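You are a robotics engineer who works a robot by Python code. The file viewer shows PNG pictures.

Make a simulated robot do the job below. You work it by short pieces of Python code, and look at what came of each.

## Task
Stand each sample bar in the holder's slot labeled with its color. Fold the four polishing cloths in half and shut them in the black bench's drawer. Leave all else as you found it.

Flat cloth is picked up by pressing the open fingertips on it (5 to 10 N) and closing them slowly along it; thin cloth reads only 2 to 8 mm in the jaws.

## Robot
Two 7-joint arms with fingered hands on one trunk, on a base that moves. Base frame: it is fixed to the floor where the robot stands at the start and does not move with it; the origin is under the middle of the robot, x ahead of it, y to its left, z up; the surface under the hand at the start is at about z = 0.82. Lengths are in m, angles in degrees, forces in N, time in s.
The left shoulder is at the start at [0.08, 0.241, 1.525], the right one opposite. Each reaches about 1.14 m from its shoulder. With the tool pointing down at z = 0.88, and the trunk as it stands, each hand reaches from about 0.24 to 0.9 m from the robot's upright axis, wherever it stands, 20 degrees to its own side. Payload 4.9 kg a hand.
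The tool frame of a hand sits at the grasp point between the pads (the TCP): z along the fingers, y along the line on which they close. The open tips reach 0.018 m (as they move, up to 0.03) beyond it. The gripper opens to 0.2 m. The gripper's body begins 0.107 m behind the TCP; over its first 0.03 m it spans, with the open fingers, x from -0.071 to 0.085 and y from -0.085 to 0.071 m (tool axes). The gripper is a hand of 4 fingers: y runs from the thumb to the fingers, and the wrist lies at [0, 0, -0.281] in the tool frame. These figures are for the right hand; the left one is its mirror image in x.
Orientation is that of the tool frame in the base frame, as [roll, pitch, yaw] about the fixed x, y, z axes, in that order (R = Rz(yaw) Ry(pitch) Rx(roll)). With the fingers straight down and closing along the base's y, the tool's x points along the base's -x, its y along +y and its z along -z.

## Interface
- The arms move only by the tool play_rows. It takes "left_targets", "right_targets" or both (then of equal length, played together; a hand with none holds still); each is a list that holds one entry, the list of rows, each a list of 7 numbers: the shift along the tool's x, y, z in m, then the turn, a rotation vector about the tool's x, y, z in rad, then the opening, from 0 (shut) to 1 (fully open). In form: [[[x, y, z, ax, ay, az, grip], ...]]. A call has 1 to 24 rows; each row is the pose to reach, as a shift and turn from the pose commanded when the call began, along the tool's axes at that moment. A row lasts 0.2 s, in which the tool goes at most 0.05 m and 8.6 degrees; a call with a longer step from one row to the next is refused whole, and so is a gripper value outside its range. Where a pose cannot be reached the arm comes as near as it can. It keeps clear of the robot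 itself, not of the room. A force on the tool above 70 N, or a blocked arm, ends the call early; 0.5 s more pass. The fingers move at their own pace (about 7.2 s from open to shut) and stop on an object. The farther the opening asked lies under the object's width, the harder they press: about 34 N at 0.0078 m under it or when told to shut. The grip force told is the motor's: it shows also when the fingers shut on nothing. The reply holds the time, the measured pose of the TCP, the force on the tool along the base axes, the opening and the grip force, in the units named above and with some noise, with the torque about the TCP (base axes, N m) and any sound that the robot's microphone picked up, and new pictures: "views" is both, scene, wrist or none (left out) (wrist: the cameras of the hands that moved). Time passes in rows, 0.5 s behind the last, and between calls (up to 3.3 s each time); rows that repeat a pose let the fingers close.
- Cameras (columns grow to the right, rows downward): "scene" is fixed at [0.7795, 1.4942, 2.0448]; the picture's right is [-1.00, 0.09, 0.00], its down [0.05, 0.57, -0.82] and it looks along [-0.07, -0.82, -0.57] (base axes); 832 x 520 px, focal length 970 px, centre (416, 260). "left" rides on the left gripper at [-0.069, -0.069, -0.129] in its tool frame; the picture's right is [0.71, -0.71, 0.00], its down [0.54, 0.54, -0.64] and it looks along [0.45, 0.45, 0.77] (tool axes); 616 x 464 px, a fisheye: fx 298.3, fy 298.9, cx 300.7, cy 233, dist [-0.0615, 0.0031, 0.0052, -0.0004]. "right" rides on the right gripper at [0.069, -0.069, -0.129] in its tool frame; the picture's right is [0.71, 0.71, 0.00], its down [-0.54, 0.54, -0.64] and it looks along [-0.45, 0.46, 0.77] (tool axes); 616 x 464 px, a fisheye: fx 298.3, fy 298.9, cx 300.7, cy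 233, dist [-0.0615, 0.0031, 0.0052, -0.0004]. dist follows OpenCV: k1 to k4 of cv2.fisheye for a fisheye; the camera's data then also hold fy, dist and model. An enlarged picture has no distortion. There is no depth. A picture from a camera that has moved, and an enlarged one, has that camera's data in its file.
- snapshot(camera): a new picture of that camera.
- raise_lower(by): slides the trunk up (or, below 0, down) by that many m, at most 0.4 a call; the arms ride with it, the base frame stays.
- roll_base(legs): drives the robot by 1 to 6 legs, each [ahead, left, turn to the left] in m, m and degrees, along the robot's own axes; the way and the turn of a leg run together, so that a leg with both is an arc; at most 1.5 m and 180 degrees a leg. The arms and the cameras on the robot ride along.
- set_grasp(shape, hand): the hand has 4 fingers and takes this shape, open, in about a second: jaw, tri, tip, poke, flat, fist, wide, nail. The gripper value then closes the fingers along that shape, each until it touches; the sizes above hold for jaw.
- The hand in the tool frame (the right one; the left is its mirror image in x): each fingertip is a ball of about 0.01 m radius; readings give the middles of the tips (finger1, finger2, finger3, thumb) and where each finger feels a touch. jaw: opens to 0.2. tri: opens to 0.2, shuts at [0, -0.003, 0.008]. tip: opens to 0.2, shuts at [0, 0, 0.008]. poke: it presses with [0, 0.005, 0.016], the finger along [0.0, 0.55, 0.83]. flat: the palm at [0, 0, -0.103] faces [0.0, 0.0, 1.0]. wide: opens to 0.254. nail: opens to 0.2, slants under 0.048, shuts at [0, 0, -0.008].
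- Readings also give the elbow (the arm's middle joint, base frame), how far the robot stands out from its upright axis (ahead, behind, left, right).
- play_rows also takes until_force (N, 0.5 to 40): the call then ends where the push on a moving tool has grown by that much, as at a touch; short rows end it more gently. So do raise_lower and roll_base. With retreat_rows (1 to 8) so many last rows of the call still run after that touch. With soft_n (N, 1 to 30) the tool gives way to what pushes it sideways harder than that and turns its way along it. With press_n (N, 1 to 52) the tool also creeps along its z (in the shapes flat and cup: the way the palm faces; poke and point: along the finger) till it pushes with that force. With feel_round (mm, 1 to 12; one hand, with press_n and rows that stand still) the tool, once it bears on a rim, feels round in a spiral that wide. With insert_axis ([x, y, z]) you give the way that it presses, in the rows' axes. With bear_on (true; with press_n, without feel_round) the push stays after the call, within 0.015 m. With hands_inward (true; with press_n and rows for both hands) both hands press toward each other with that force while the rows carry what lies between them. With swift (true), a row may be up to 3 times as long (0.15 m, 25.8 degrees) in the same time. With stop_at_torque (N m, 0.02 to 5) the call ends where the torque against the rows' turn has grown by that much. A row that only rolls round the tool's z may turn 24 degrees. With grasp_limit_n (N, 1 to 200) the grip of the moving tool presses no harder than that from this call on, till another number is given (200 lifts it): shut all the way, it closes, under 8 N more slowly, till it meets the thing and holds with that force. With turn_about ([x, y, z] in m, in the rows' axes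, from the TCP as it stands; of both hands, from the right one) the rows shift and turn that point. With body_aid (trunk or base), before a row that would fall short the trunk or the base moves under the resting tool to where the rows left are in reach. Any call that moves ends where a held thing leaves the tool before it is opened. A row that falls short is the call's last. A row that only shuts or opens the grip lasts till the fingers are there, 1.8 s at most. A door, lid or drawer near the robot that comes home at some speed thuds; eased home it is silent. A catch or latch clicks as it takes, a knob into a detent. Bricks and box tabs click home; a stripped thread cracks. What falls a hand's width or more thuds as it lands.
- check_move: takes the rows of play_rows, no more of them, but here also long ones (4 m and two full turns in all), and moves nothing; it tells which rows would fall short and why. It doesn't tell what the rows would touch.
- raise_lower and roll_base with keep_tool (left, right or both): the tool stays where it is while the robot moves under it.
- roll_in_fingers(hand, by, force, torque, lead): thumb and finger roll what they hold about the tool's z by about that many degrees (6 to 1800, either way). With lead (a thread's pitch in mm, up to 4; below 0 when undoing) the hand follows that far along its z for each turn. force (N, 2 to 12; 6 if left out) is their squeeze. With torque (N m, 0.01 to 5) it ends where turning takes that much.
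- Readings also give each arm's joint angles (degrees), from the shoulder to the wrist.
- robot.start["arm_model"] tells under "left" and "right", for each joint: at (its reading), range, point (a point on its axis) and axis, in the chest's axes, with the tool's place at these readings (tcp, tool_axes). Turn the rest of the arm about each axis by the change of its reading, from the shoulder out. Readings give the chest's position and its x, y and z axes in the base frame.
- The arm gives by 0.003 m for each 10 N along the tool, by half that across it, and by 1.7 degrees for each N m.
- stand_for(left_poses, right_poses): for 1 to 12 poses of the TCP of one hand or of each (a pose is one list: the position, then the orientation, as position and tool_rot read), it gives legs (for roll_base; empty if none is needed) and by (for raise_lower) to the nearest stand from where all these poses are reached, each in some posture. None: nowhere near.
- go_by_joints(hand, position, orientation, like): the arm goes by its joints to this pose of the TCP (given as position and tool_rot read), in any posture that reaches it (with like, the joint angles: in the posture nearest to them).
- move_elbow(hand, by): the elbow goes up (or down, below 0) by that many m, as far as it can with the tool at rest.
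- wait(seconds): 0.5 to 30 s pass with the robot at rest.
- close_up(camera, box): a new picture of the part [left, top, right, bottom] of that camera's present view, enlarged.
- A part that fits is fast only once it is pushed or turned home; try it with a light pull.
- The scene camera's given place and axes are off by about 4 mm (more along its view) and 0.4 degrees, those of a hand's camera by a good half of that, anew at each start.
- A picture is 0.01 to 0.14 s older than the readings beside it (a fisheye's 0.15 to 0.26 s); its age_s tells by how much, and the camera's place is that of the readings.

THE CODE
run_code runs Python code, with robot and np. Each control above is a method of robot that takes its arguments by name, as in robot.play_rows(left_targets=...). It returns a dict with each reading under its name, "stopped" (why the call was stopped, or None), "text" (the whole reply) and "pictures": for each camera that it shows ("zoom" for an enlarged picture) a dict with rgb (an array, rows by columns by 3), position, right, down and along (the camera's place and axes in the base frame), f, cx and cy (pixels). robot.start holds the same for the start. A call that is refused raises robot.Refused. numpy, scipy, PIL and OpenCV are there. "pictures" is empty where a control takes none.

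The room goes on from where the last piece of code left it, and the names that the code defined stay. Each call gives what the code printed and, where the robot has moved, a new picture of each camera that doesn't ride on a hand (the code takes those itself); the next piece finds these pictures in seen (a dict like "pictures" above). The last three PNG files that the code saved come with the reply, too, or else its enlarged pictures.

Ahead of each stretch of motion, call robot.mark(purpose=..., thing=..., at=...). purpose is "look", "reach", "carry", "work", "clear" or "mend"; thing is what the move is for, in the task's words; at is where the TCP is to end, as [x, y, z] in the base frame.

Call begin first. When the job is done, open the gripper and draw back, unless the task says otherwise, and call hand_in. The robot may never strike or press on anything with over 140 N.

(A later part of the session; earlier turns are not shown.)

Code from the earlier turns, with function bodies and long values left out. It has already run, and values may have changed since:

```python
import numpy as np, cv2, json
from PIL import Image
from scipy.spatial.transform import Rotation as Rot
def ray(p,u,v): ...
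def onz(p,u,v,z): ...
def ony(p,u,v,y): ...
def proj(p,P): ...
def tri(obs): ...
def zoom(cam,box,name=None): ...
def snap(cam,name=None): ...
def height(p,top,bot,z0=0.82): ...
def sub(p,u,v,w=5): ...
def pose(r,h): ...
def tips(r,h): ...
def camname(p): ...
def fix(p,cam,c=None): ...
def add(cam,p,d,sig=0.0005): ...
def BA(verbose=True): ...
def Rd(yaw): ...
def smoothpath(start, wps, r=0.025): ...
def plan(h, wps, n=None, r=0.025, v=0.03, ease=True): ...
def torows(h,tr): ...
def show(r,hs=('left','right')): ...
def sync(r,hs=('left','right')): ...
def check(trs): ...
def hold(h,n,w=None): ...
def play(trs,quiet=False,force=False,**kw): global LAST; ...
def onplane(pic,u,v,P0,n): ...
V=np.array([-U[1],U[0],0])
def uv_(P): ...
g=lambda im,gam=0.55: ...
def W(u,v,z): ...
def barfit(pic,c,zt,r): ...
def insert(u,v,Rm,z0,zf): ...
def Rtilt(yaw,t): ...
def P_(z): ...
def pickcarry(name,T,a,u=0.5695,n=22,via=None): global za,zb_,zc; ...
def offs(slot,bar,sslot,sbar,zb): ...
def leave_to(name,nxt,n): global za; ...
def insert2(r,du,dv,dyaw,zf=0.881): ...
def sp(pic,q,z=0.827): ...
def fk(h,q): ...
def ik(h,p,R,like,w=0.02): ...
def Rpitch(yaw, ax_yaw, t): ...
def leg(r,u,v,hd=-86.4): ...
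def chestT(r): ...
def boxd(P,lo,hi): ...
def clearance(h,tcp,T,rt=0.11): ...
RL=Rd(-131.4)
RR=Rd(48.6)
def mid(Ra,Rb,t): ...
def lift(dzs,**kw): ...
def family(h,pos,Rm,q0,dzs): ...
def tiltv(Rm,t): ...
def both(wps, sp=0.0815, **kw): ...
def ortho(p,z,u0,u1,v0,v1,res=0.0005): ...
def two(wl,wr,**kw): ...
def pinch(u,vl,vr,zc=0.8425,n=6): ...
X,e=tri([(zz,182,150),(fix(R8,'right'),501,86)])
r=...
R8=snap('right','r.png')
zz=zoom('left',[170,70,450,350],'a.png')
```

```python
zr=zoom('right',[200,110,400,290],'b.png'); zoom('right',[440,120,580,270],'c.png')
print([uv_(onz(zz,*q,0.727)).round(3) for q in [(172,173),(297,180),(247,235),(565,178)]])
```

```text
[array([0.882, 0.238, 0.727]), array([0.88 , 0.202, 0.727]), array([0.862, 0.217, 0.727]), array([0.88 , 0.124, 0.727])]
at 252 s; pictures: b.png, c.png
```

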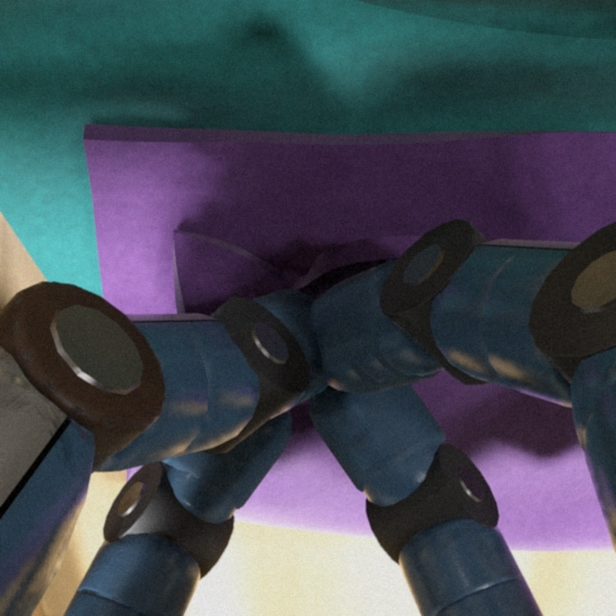

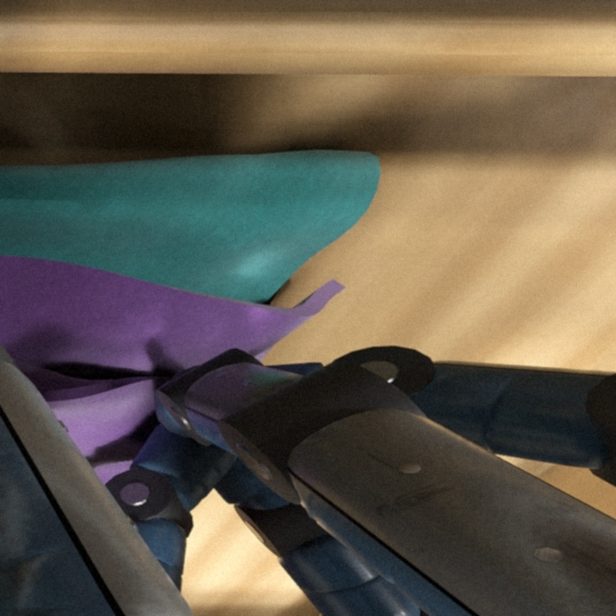

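```python
robot.mark(purpose='mend',thing='purple polishing cloth',at=list(W(0.836,0.212,0.748)))
sync(r)
r=play(two([(0.836,0.207,0.773,None,2),(0.836,0.230,0.773,None,8)],[(0.677,0.212,0.756,None,3),(0.677,0.217,0.756,None,7)],n=6,r=0.012))
zz=zoom('left',[170,70,450,350],'a.png')
r=play(two([(0.836,0.229,0.758,None,8),(0.836,0.212,0.748,None,6)],[(0.677,0.217,0.752,None,7),(0.677,0.216,0.749,None,7)],n=5,r=0.008))
zz=zoom('left',[170,70,450,350],'b.png');R8=snap('right','r.png')
```

```text
t 253.8 stopped: None
left [0.82, 0.282, 0.7725] [174.3, 5.9, -131.7] F [0.4, -1.1, 1.5] w 0.0224 gf 24.9 elb [1.21, 0.255, 1.197] q [44.4, 46.9, -138.0, 110.4, 38.8, -73.9, -42.1]
right [0.6621, 0.2583, 0.7557] [-174.9, -5.2, 48.4] F [0.2, 0.7, -0.4] w 0.0119 gf 24.9 elb [0.284, 0.255, 1.199] q [58.3, 47.6, -142.8, 110.6, 35.5, -72.5, 37.7]
left joints allow a turn about the tool's z of: [150.0, -240.0] | right joints allow a turn about the tool's z of: [150.0, -230.0] | base [0.7584, 0.5465, -86.6] chest [0.7572, 0.542, 1.5252] out [0.4, 0.3, 0.51, 0.56]
t 255.3 stopped: None
left [0.8211, 0.2639, 0.7476] [175.4, 4.5, -131.6] F [-0.2, 0.9, 1.3] w 0.0224 gf 25.2 elb [1.204, 0.259, 1.191] q [44.1, 45.7, -137.8, 106.2, 37.0, -71.4, -43.8]
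right [0.6622, 0.2578, 0.7494] [-174.9, -5.2, 48.4] F [0.3, 1.3, 1.0] w 0.0118 gf 24.7 elb [0.286, 0.26, 1.195] q [58.9, 46.8, -142.9, 109.5, 35.1, -72.2, 36.7]
left joints allow a turn about the tool's z of: [150.0, -240.0] | right joints allow a turn about the tool's z of: [150.0, -230.0] | base [0.7584, 0.5465, -86.6] chest [0.7572, 0.542, 1.5255] out [0.4, 0.3, 0.5, 0.56]
at 255 s; pictures: scene, a.png, b.png, r.png
```

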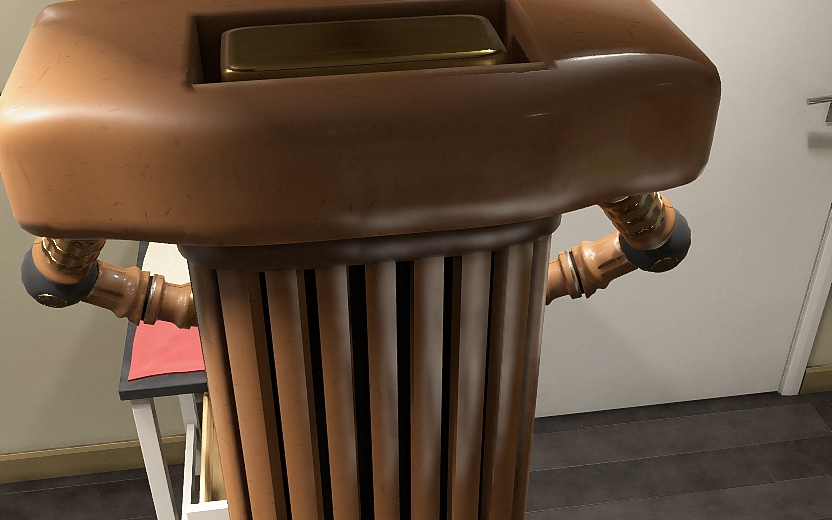

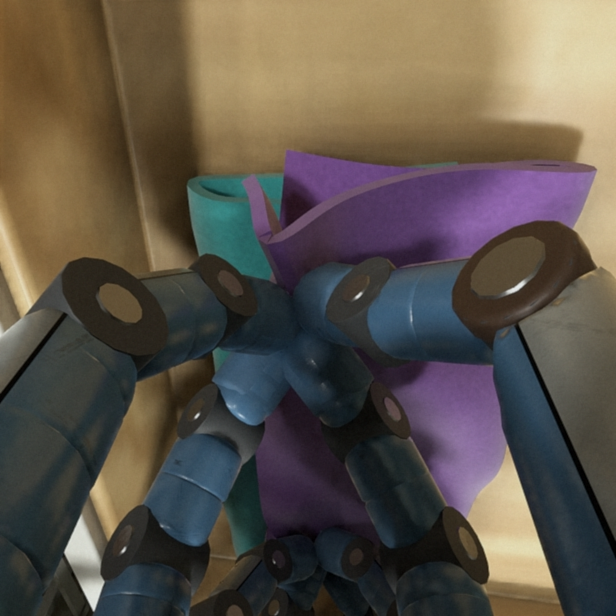

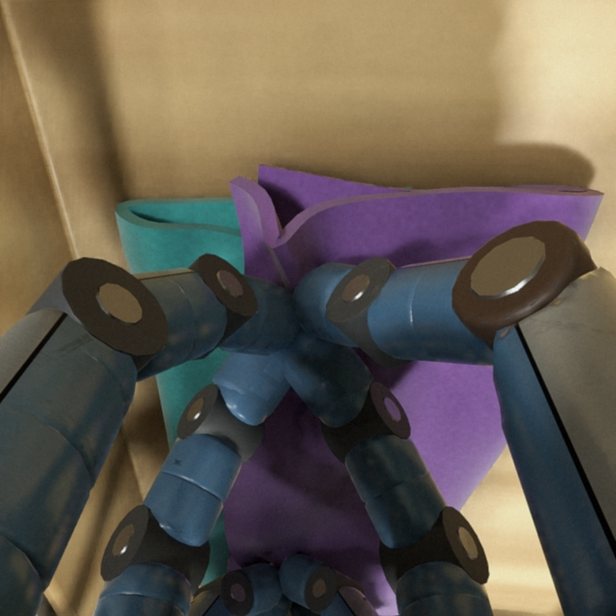

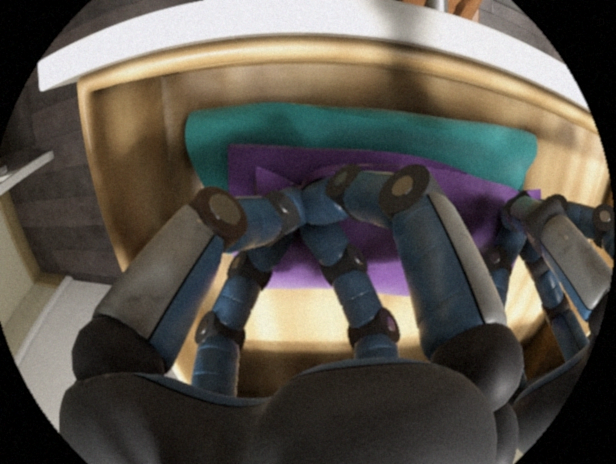

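```python
robot.mark(purpose='clear',thing='purple polishing cloth',at=list(W(0.836,0.12,0.90)))
r=play({h:hold(h,2,0.044) for h in('left','right')},quiet=True)
r=play(two([(0.836,0.208,0.80,None,5),(0.86,0.11,0.91,None)],[(0.677,0.212,0.80,None,6),(0.697,0.11,0.91,None)],n=8,r=0.02))
zl_=zoom('left',[150,50,370,290],'a.png'); zr_=zoom('right',[185,0,485,190],'b.png')
Image.fromarray(np.vstack([ortho(zl_,0.725,0.57,0.95,0.07,0.31),ortho(fix(zr_,'right'),0.725,0.57,0.95,0.07,0.31)])).save('c.png')
```

```text
t 258.8 stopped: None
left [0.8519, 0.1635, 0.9098] [-179.9, 0.1, -131.3] F [-0.6, 1.3, 0.2] w 0.0434 gf 0.0 elb [1.256, 0.2141, 1.269] q [45.4, 58.0, -124.9, 123.2, 44.3, -83.4, -43.8]
right [0.6891, 0.153, 0.9097] [-179.7, -0.1, 48.5] F [-0.4, 1.7, -0.2] w 0.044 gf 0.1 elb [0.281, 0.207, 1.238] q [53.6, 52.9, -124.4, 124.0, 41.2, -88.1, 38.1]
left joints allow a turn about the tool's z of: [160.0, -260.0] | right joints allow a turn about the tool's z of: [170.0, -250.0] | base [0.7584, 0.5465, -86.6] chest [0.7575, 0.5414, 1.5264] out [0.46, 0.3, 0.55, 0.57]
at 259 s; pictures: scene, a.png, b.png, c.png
```

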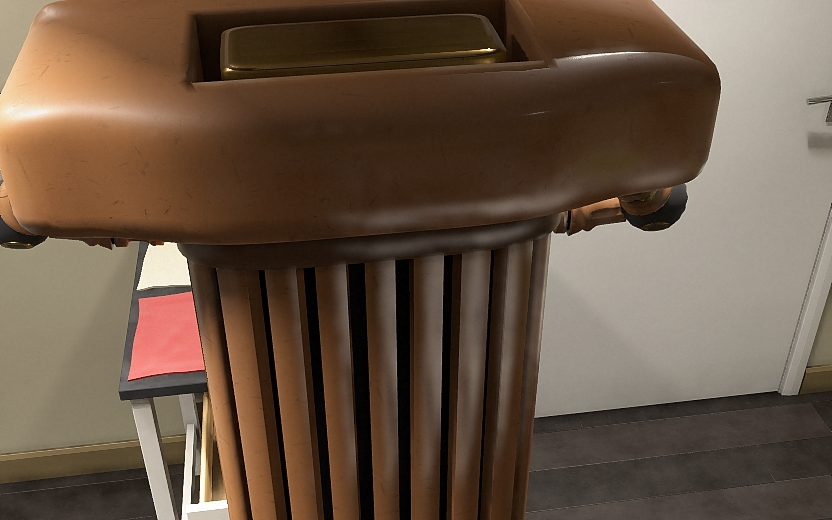

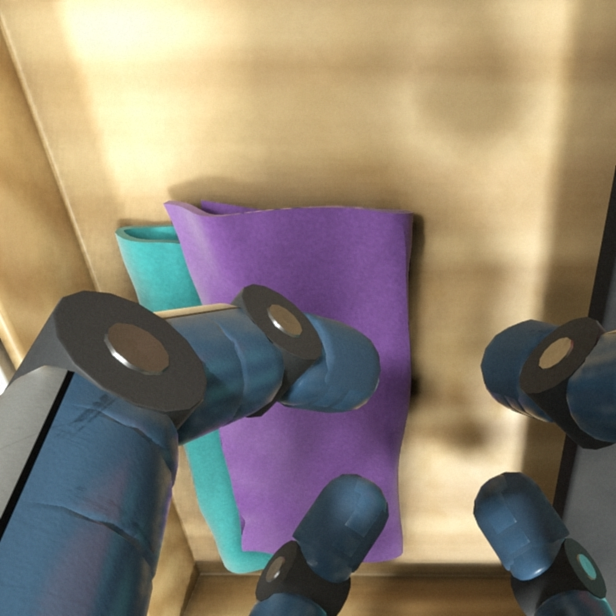

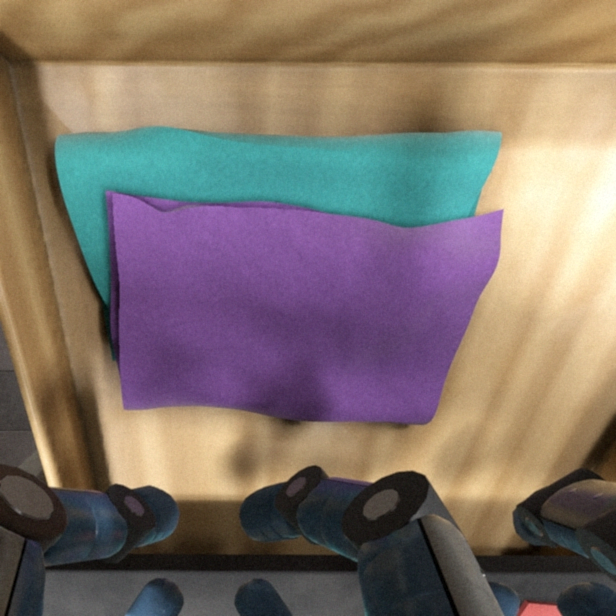

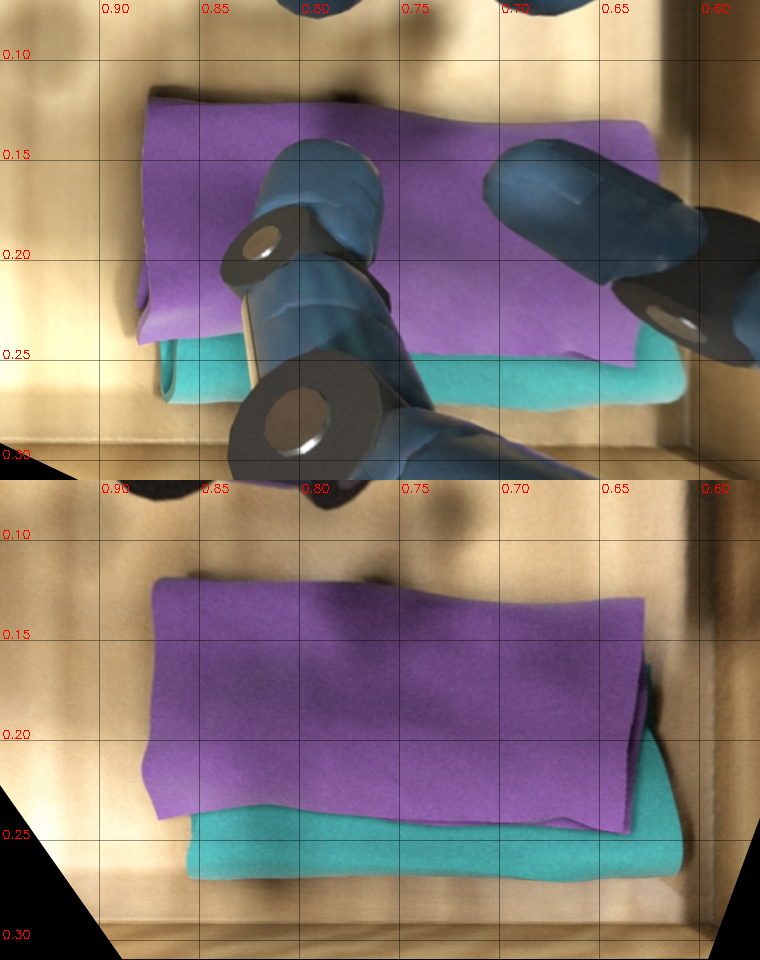

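```python
robot.mark(purpose='reach',thing='red polishing cloth',at=list(W(1.145,-0.013,0.8425)))
r=robot.roll_base(legs=[leg(r,0.972,0.505)]); sync(r); show(r)
print(uv_(np.array([*r['robot x, y, heading'][:2],0])))
r=play(both([(1.0635,-0.013,0.89,None)],n=8))
Lp=snap('left','l.png');Rp=snap('right','r.png')
Image.fromarray(np.vstack([ortho(Lp,0.828,0.88,1.24,-0.12,0.08),ortho(fix(Rp,'right'),0.828,0.88,1.24,-0.12,0.08)])).save('c.png')
```

```text
t 260.2 stopped: None
left [1.0365, 0.1825, 0.9093] [179.9, -0.1, -131.1] F [-0.2, 0.3, 0.4] w 0.0434 gf 0.0 elb [1.436, 0.233, 1.269] q [45.2, 57.9, -124.8, 123.1, 44.2, -83.5, -43.7]
right [0.8736, 0.1712, 0.9101] [-179.5, 0.1, 48.7] F [1.5, 1.4, -1.2] w 0.044 gf 0.1 elb [0.461, 0.224, 1.239] q [53.8, 53.0, -124.5, 124.0, 41.3, -87.9, 38.0]
 | base [0.9384, 0.5646, -86.4] chest [0.9456, 0.5608, 1.5263] out [0.46, 0.3, 0.56, 0.57]
[0.972  0.5046 0.    ]
t 263.0 stopped: None
left [1.1399, 0.059, 0.8906] [-180.0, 0.1, -131.1] F [-0.4, 0.2, 0.8] w 0.0434 gf 0.0 elb [1.485, 0.239, 1.32] q [50.6, 65.2, -121.0, 109.8, 54.3, -72.7, -62.9]
right [0.9773, 0.0485, 0.8904] [-180.0, -0.1, 48.7] F [0.1, 1.8, -2.0] w 0.044 gf 0.1 elb [0.578, 0.159, 1.227] q [32.3, 49.3, -104.6, 101.1, 47.2, -86.2, 30.6]
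left joints allow a turn about the tool's z of: [130.0, -350.0] | right joints allow a turn about the tool's z of: [180.0, -230.0] | base [0.9387, 0.5645, -86.4] chest [0.9395, 0.5585, 1.5265] out [0.59, 0.3, 0.6, 0.46]
at 263 s; pictures: scene, l.png, r.png, c.png
```

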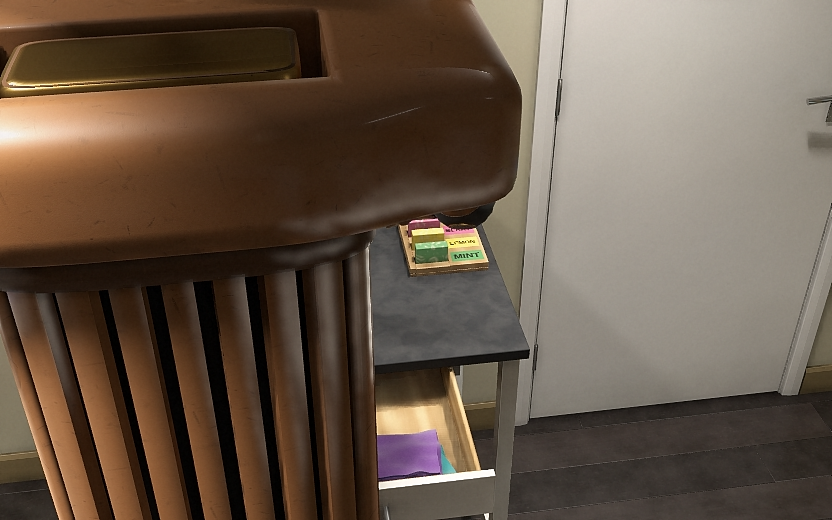

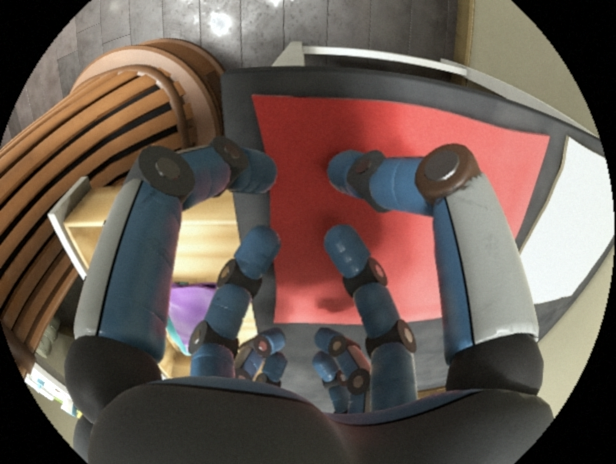

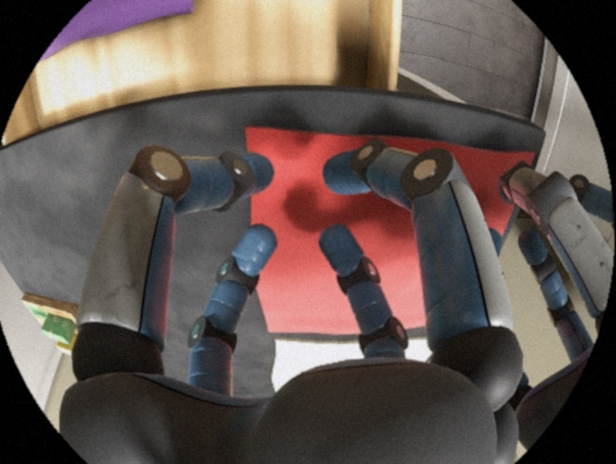

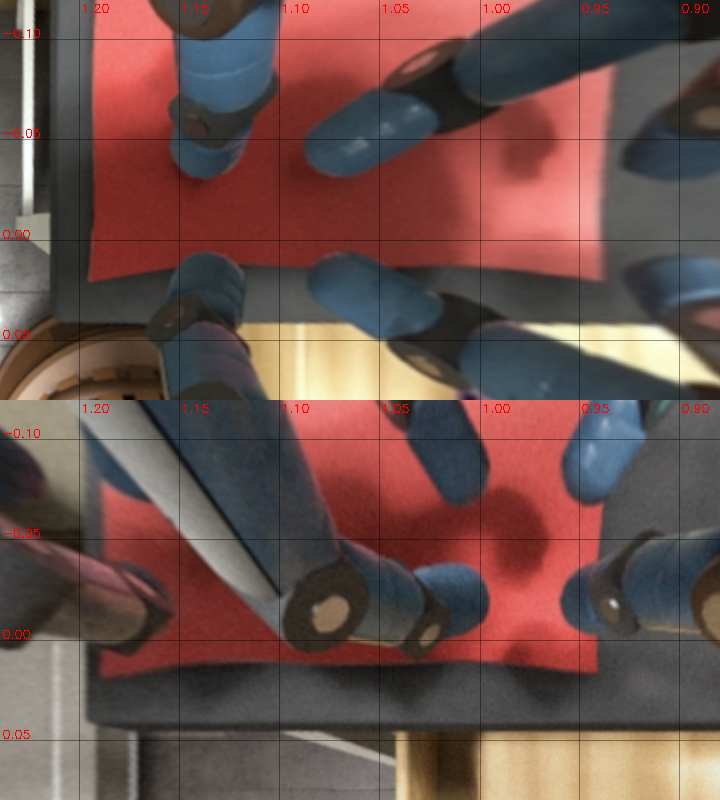

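```python
robot.mark(purpose='work',thing='red polishing cloth',at=list(W(1.1475,-0.015,0.8425)))
r=pinch(1.066,-0.015,-0.015)
robot.mark(purpose='carry',thing='red polishing cloth',at=list(W(0.973,0.16,0.745)))
r=play(both([(1.066,-0.015,0.87,None),(1.06,-0.01,0.99,None)],sp=0.080,n=9,r=0.02))
snap('left','l.png');snap('right','r.png')
pathR=[(1.04,0.02,1.055,None,0),(0.93,0.14,1.045,None,8),(0.893,0.215,0.968,None,16)]
check(both(pathR,sp=0.080,n=18,r=[0.04,0.06]))
```

```text
press 0.8418 0.8423 [-0.2, 0.5, 7.4] [-1.4, 2.2, 7.8]
t 270.2 stopped: None
left [1.1427, 0.0558, 0.8418] [-179.9, -0.1, -131.1] F [-2.5, -0.5, 8.3] w 0.0109 gf 25.8 elb [1.472, 0.244, 1.297] q [49.9, 62.0, -123.2, 103.6, 52.0, -68.8, -65.1]
right [0.9798, 0.046, 0.8383] [-179.9, -0.1, 48.7] F [-3.3, -0.1, 8.6] w 0.0218 gf 25.1 elb [0.592, 0.171, 1.21] q [31.0, 46.4, -105.8, 94.2, 44.7, -81.6, 28.0]
left_mean force: [-2.56, -0.51, 8.14] | right_mean force: [-2.0, -0.44, 7.97] | left joints allow a turn about the tool's z of: [130.0, -290.0] | right joints allow a turn about the tool's z of: [180.0, -230.0] | base [0.9386, 0.5645, -86.4] chest [0.9391, 0.5594, 1.5266] out [0.59, 0.3, 0.59, 0.44]
t 272.5 stopped: None
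left [1.139, 0.0621, 0.9877] [-180.0, -0.1, -131.6] F [-1.9, 1.0, -0.6] w 0.0106 gf 25.3 elb [1.507, 0.233, 1.365] q [51.9, 71.2, -114.5, 119.7, 60.8, -79.5, -60.6]
right [0.9789, 0.0527, 0.9875] [179.8, -0.1, 48.7] F [0.6, 1.5, 0.0] w 0.0206 gf 24.4 elb [0.57, 0.141, 1.25] q [32.1, 52.7, -98.3, 111.0, 52.1, -96.0, 34.4]
left joints allow a turn about the tool's z of: [130.0, -260.0] | right joints allow a turn about the tool's z of: [160.0, -220.0] | base [0.9386, 0.5646, -86.4] chest [0.9397, 0.5585, 1.5256] out [0.59, 0.3, 0.62, 0.47]
every row is in reach
left fingertips at the last pose, as now bent (base frame): [[0.968, 0.292, 0.962], [0.949, 0.289, 0.962], [0.95, 0.267, 0.96], [0.964, 0.275, 0.957]]
right fingertips at the last pose, as now bent (base frame): [[0.804, 0.275, 0.968], [0.805, 0.263, 0.96], [0.794, 0.257, 0.962], [0.79, 0.275, 0.962]]
at 273 s; pictures: scene, l.png, r.png
```

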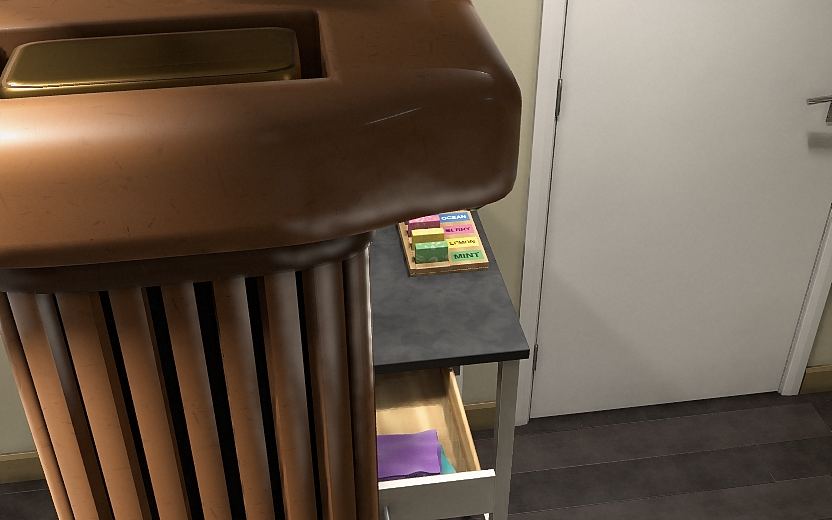

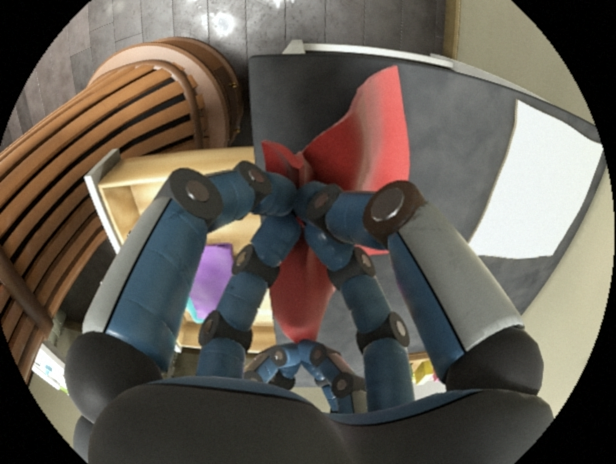

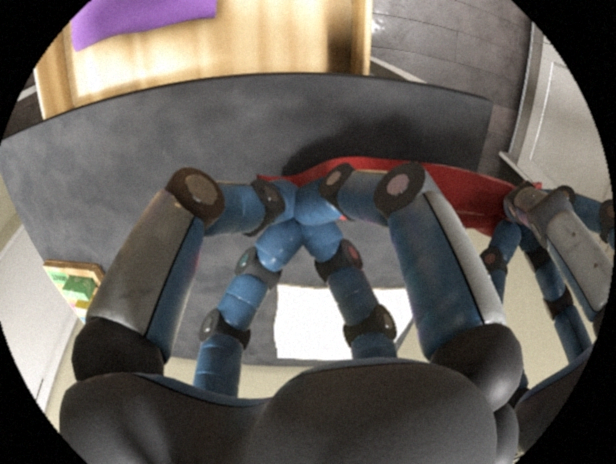

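```python
pathR=[(1.04,0.015,1.06,None,0),(0.895,0.14,1.05,None,8),(0.890,0.212,0.972,None,16)]
r=play(both(pathR,sp=0.080,n=18,r=[0.04,0.05]))
zz=zoom('left',[170,40,450,320],'b.png')
r=play(both([(0.890,0.208,0.930,None,15),(0.890,0.148,0.90,None,6),(0.890,0.105,0.857,None,0)],sp=0.080,n=13,r=[0.015,0.03]))
R8=snap('right','r.png'); zz=zoom('left',[150,40,430,320],'a.png'); L8=snap('left')
```

```text
t 277.5 stopped: None
left [0.9562, 0.2744, 0.9696] [168.7, 11.3, -132.8] F [-1.6, -0.1, 1.8] w 0.0106 gf 24.6 elb [1.373, 0.181, 1.273] q [32.8, 58.1, -117.4, 125.4, 64.4, -86.6, -35.0]
right [0.7958, 0.2635, 0.9683] [-168.8, -11.2, 47.5] F [0.8, 1.3, -0.8] w 0.0206 gf 24.7 elb [0.393, 0.255, 1.282] q [63.9, 60.3, -127.4, 134.4, 59.1, -90.5, 36.4]
left joints allow a turn about the tool's z of: [150.0, -220.0] | right joints allow a turn about the tool's z of: [150.0, -230.0] | base [0.9387, 0.5646, -86.4] chest [0.9374, 0.5596, 1.5255] out [0.5, 0.3, 0.48, 0.64]
t 281.5 stopped: None
left [0.9626, 0.1675, 0.854] [179.9, 0.1, -131.6] F [-1.3, 1.4, 1.7] w 0.0106 gf 25.0 elb [1.359, 0.184, 1.26] q [30.9, 56.5, -123.5, 111.1, 45.5, -76.6, -39.1]
right [0.8026, 0.1566, 0.8535] [179.9, 0.1, 48.7] F [0.0, 1.2, 1.3] w 0.0203 gf 25.2 elb [0.417, 0.253, 1.256] q [61.4, 56.5, -131.8, 119.2, 39.2, -77.6, 31.8]
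left joints allow a turn about the tool's z of: [160.0, -260.0] | right joints allow a turn about the tool's z of: [180.0, -230.0] | base [0.9386, 0.5646, -86.4] chest [0.9373, 0.5592, 1.5255] out [0.5, 0.3, 0.47, 0.62]
at 282 s; pictures: scene, b.png, r.png, a.png
```

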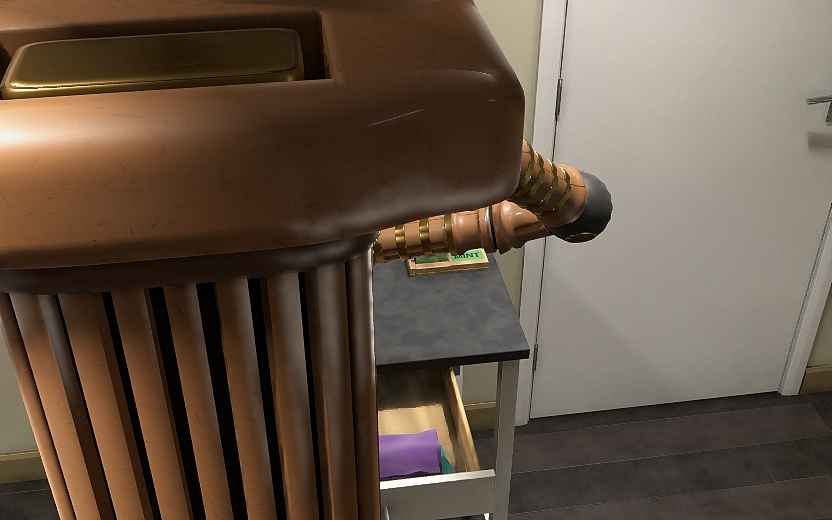

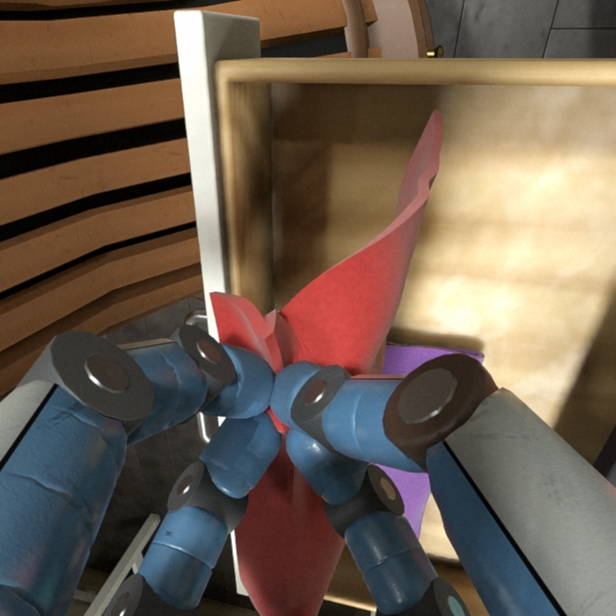

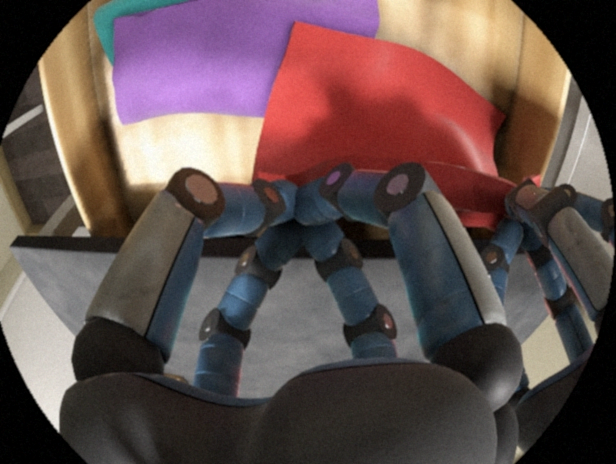

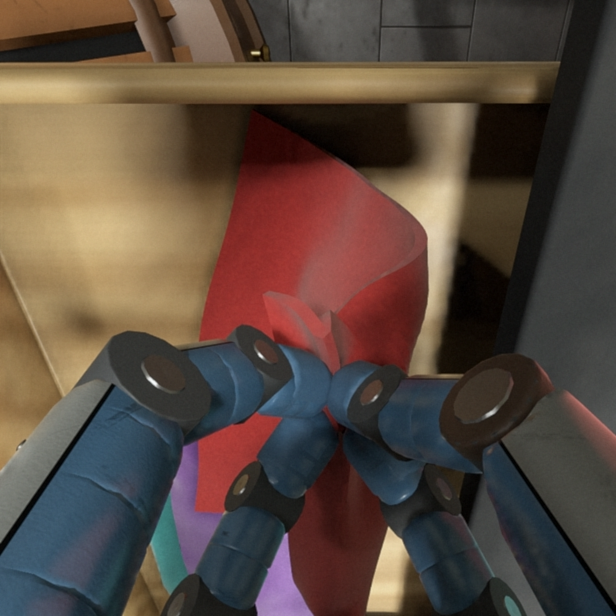

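```python
X,e=tri([(zz,252,110),(fix(R8,'right'),504,116)]);print(uv_(X),e)
X,e=tri([(zz,196,512),(fix(R8,'right'),295,21)]);print(uv_(X),e)
print([uv_(onz(zz,*q,0.711)).round(3) for q in [(252,110),(340,160),(228,220),(202,330)]])
zr=zoom('right',[215,0,540,200],'b.png')
Image.fromarray(np.vstack([ortho(zz,0.714,0.70,1.08,0.03,0.29),ortho(fix(zr,'right'),0.714,0.70,1.08,0.03,0.29)])).save('c.png')
```

```text
[1.044  0.1466 0.7049] [0.0025, 0.0025]
[0.8077 0.211  0.7506] [0.0011, 0.0011]
[array([1.045, 0.148, 0.711]), array([1.025, 0.107, 0.711]), array([0.997, 0.167, 0.711]), array([0.933, 0.193, 0.711])]
at 282 s; pictures: b.png, c.png
```

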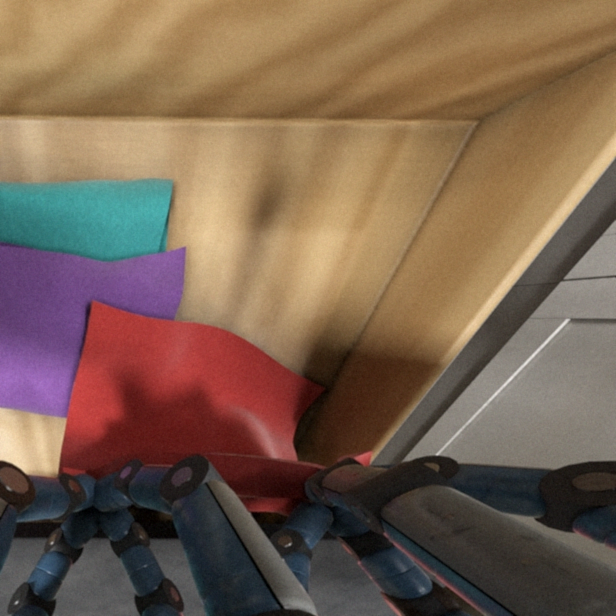

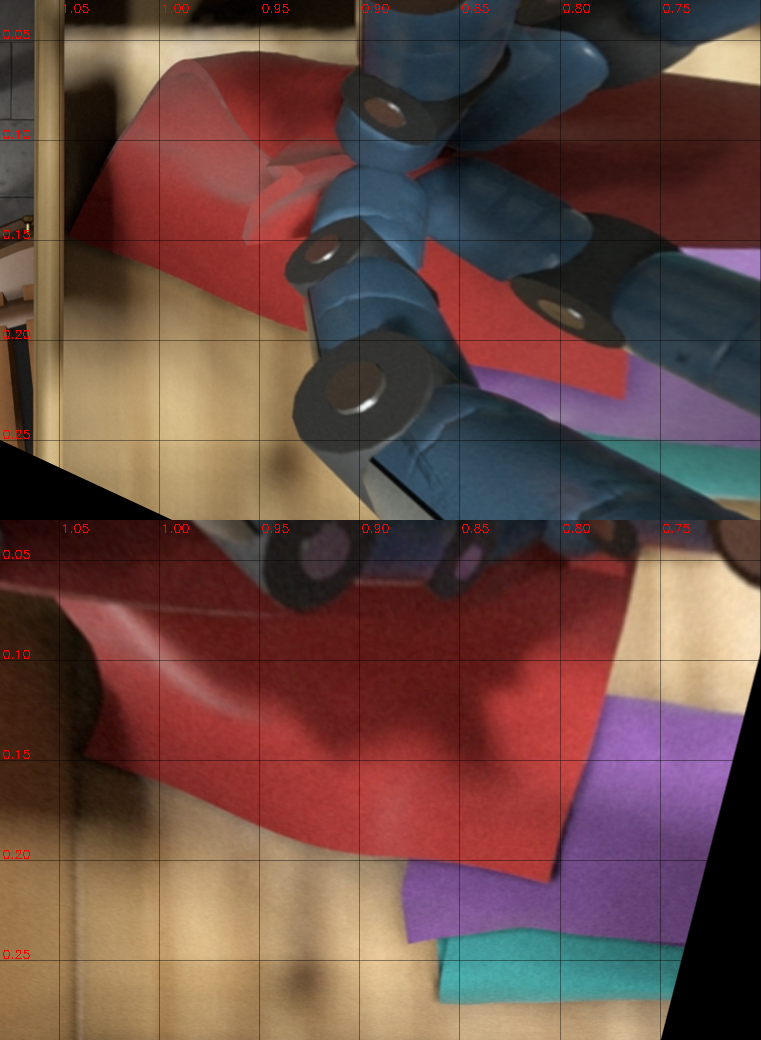

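```python
def tiltu(Rm,t): return Rot.from_rotvec(-V*np.radians(t)).as_matrix()@Rm   # t>0: fingers point toward +u
def two(wl,wr,**kw):
    f=lambda Rm,w: tiltu(tiltv(Rm,w[4] if len(w)>4 else 0),w[5] if len(w)>5 else 0)
    return {'left':plan('left',[(W(*w[:3]),f(RL,w),w[3]) for w in wl],**kw),'right':plan('right',[(W(*w[:3]),f(RR,w),w[3]) for w in wr],**kw)}
robot.mark(purpose='work',thing='red polishing cloth',at=list(W(0.985,0.134,0.738)))
sync(r)
r=play(two([(0.973,0.097,0.812,None,0,3),(0.982,0.118,0.775,None,0,8),(0.985,0.140,0.762,None,0,10)],[(0.817,0.115,0.828,None,0,3),(0.830,0.158,0.797,None,2,8),(0.836,0.182,0.785,None,4,10)],n=12,r=0.02),until_force=8)
L8=snap('left','l.png');R8=snap('right','r.png'); zz=zoom('left',[170,70,450,350],'a.png')
```

```text
t 286.5 stopped: None
left [0.9746, 0.2022, 0.762] [-172.9, 7.1, -131.0] F [-1.1, 0.1, 2.4] w 0.0104 gf 24.8 elb [1.302, 0.196, 1.217] q [23.4, 49.7, -127.0, 98.4, 42.1, -78.8, -36.7]
right [0.8232, 0.2339, 0.785] [175.6, -10.0, 49.3] F [0.4, 1.3, 1.0] w 0.0173 gf 25.4 elb [0.408, 0.302, 1.232] q [68.2, 53.3, -142.8, 114.7, 37.9, -62.0, 28.1]
left joints allow a turn about the tool's z of: [160.0, -250.0] | right joints allow a turn about the tool's z of: [100.0, -210.0] | base [0.9387, 0.5646, -86.4] chest [0.9368, 0.56, 1.5255] out [0.48, 0.3, 0.42, 0.62]
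at 287 s; pictures: scene, l.png, r.png, a.png
```

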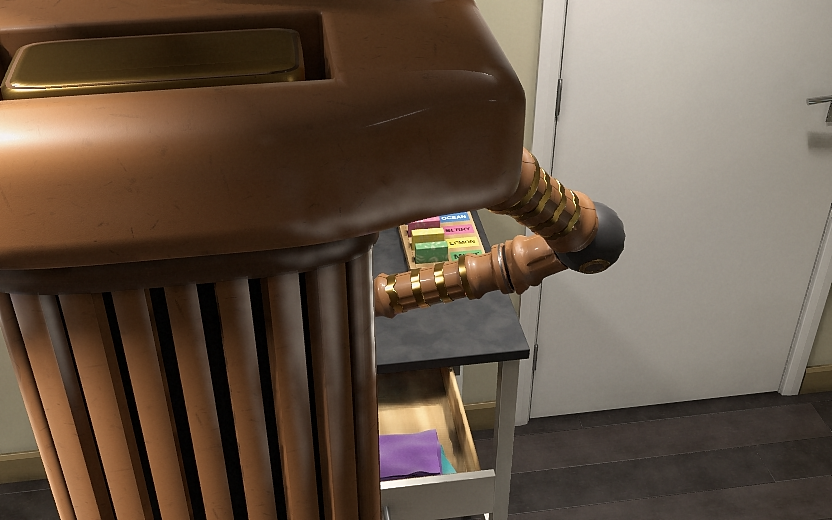

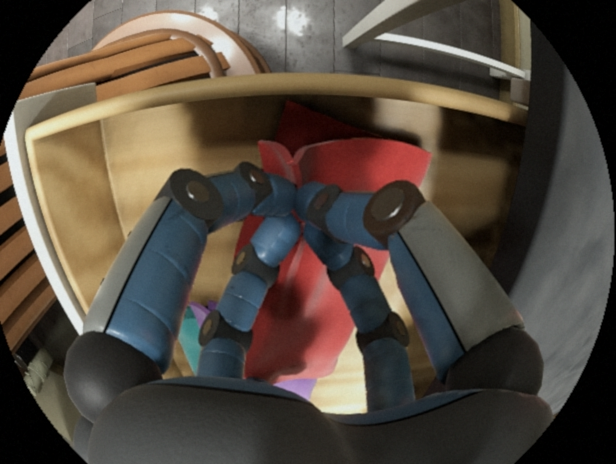

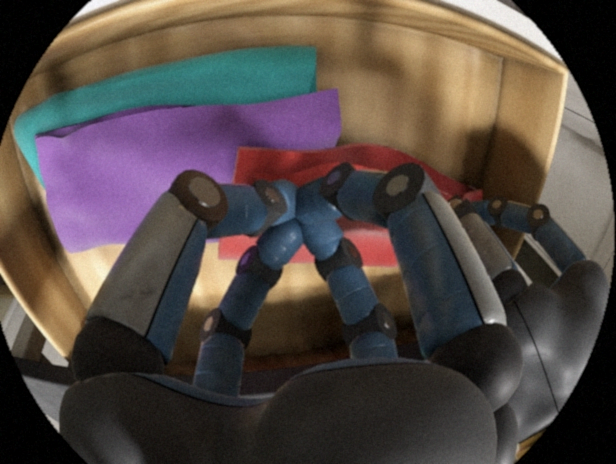

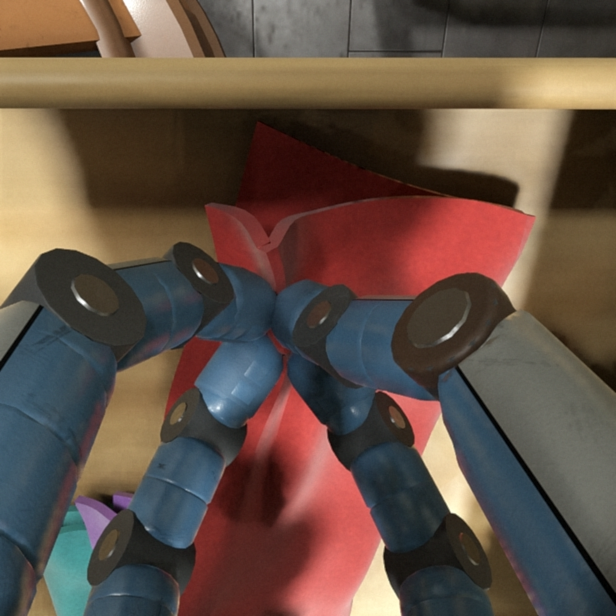

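```python
zr2=zoom('right',[190,60,400,280],'b.png')
X,e=tri([(fix(zr,'right'),92,301),(fix(R8,'right'),238,148)]);print('red tail -u',uv_(X),e)
X,e=tri([(fix(zr,'right'),186,246),(fix(R8,'right'),338,88)]);print('purple +u',uv_(X),e)
X,e=tri([(fix(zr,'right'),173,180),(fix(R8,'right'),316,46)]);print('teal +u',uv_(X),e)
X,e=tri([(zz,206,204),(fix(R8,'right'),482,192)]);print('held +u',uv_(X),e)
print(uv_(onz(zz,259,121,0.711)),uv_(onz(zz,535,216,0.714)))
```

```text
red tail -u [0.8066 0.2098 0.7475] [0.0003, 0.0003]
purple +u [0.8754 0.241  0.7192] [0.0, 0.0]
teal +u [0.861  0.2716 0.7126] [0.0, 0.0]
held +u [1.0224 0.1633 0.7371] [0.0026, 0.0026]
[1.0458 0.149  0.711 ] [1.014  0.0477 0.714 ]
at 287 s; pictures: b.png
```

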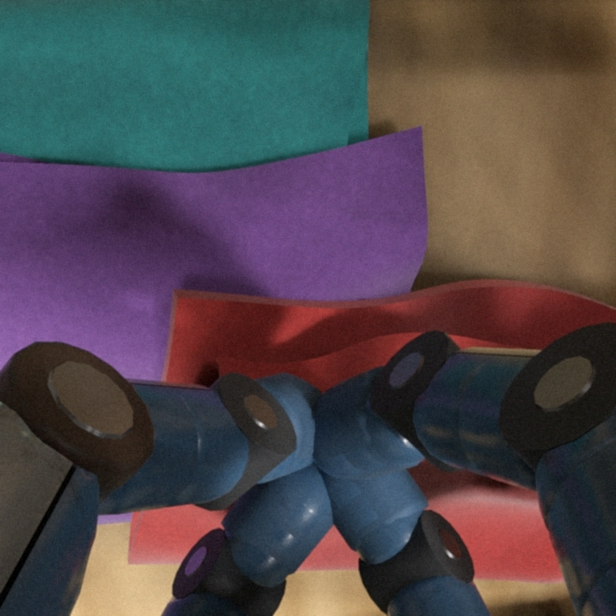

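```python
r=play(two([(0.992,0.128,0.738,None,0,11)],[(0.839,0.187,0.775,None,4,11),(0.839,0.185,0.764,None,4,11)],n=6,r=0.005),until_force=5)
zz=zoom('left',[170,70,450,350],'a.png');R8=snap('right','r.png')
```

```text
t 288.4 stopped: None
left [0.9823, 0.1907, 0.7383] [-172.3, 7.9, -130.9] F [-2.6, 1.5, 3.8] w 0.0104 gf 25.3 elb [1.295, 0.198, 1.212] q [22.5, 48.8, -126.9, 93.7, 42.4, -76.8, -38.9]
right [0.8268, 0.2375, 0.7642] [174.8, -10.8, 49.4] F [2.0, -1.4, 0.0] w 0.017 gf 24.4 elb [0.413, 0.306, 1.224] q [68.4, 52.0, -144.0, 111.8, 37.4, -58.9, 27.1]
left joints allow a turn about the tool's z of: [150.0, -260.0] | right joints allow a turn about the tool's z of: [170.0, -210.0] | base [0.9386, 0.5646, -86.4] chest [0.937, 0.56, 1.5255] out [0.48, 0.3, 0.41, 0.62]
at 288 s; pictures: scene, a.png, r.png
```

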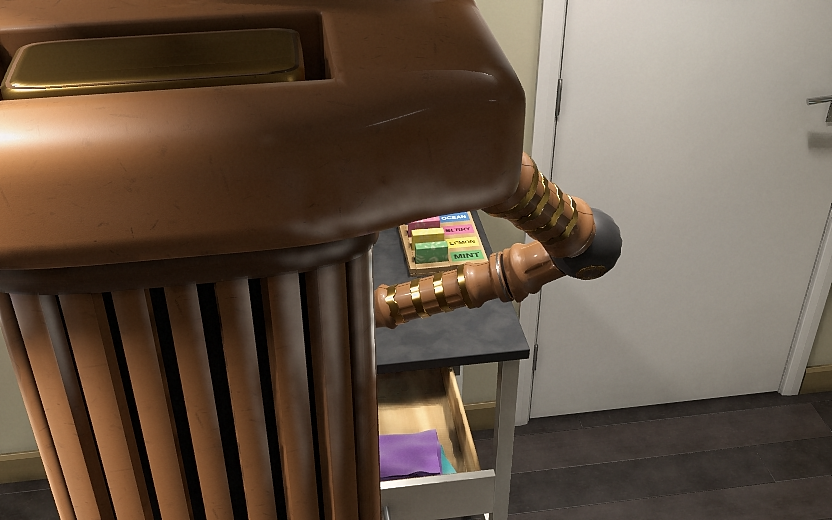

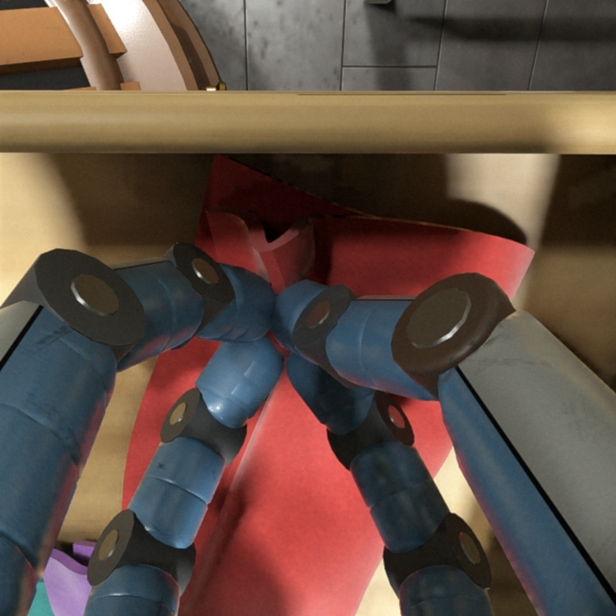

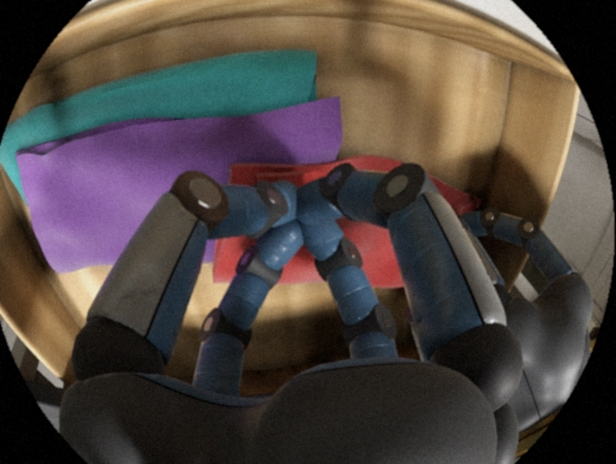

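```python
robot.mark(purpose='clear',thing='red polishing cloth',at=list(W(0.99,0.10,0.91)))
tr=two([(0.988,0.128,0.742,0.044,0,13)],[(0.837,0.185,0.765,0.044,4,13)],n=7)
r=play(tr)
r=play(two([(0.985,0.132,0.80,None,0,8),(0.99,0.10,0.91,None)],[(0.832,0.18,0.82,None,3,8),(0.827,0.10,0.91,None)],n=8,r=0.02))
zl_=zoom('left',[170,20,400,300],'a.png'); zr_=zoom('right',[90,0,520,200],'b.png')
Image.fromarray(np.vstack([ortho(zl_,0.722,0.70,1.08,0.02,0.26),ortho(fix(zr_,'right'),0.722,0.70,1.08,0.02,0.26)])).save('c.png')
```

```text
t 290.2 stopped: None
left [0.9788, 0.1901, 0.7421] [-170.9, 9.1, -130.7] F [-0.3, -0.1, -0.6] w 0.0437 gf 0.0 elb [1.284, 0.195, 1.212] q [20.6, 48.6, -125.6, 92.9, 43.2, -79.0, -38.5]
right [0.8241, 0.2376, 0.7654] [173.1, -12.3, 49.7] F [0.8, -1.0, -0.5] w 0.0431 gf 0.0 elb [0.405, 0.31, 1.23] q [69.5, 53.1, -144.7, 111.9, 38.6, -55.9, 25.5]
left joints allow a turn about the tool's z of: [150.0, -260.0] | right joints allow a turn about the tool's z of: [100.0, -210.0] | base [0.9387, 0.5646, -86.4] chest [0.9367, 0.5599, 1.5255] out [0.48, 0.3, 0.4, 0.63]
t 292.1 stopped: None
left [0.9822, 0.1622, 0.9098] [-179.9, 0.3, -131.5] F [-0.9, 0.6, -1.8] w 0.0437 gf 0.0 elb [1.384, 0.177, 1.287] q [33.6, 60.5, -121.2, 118.1, 49.0, -80.8, -38.7]
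right [0.8192, 0.1513, 0.9108] [179.7, -0.3, 48.4] F [-0.9, 1.3, -1.2] w 0.0431 gf 0.0 elb [0.418, 0.237, 1.269] q [59.5, 58.1, -126.5, 124.9, 43.2, -83.1, 34.2]
left joints allow a turn about the tool's z of: [160.0, -260.0] | right joints allow a turn about the tool's z of: [180.0, -240.0] | base [0.9387, 0.5646, -86.4] chest [0.9379, 0.5591, 1.5262] out [0.51, 0.3, 0.5, 0.62]
at 292 s; pictures: scene, a.png, b.png, c.png
```

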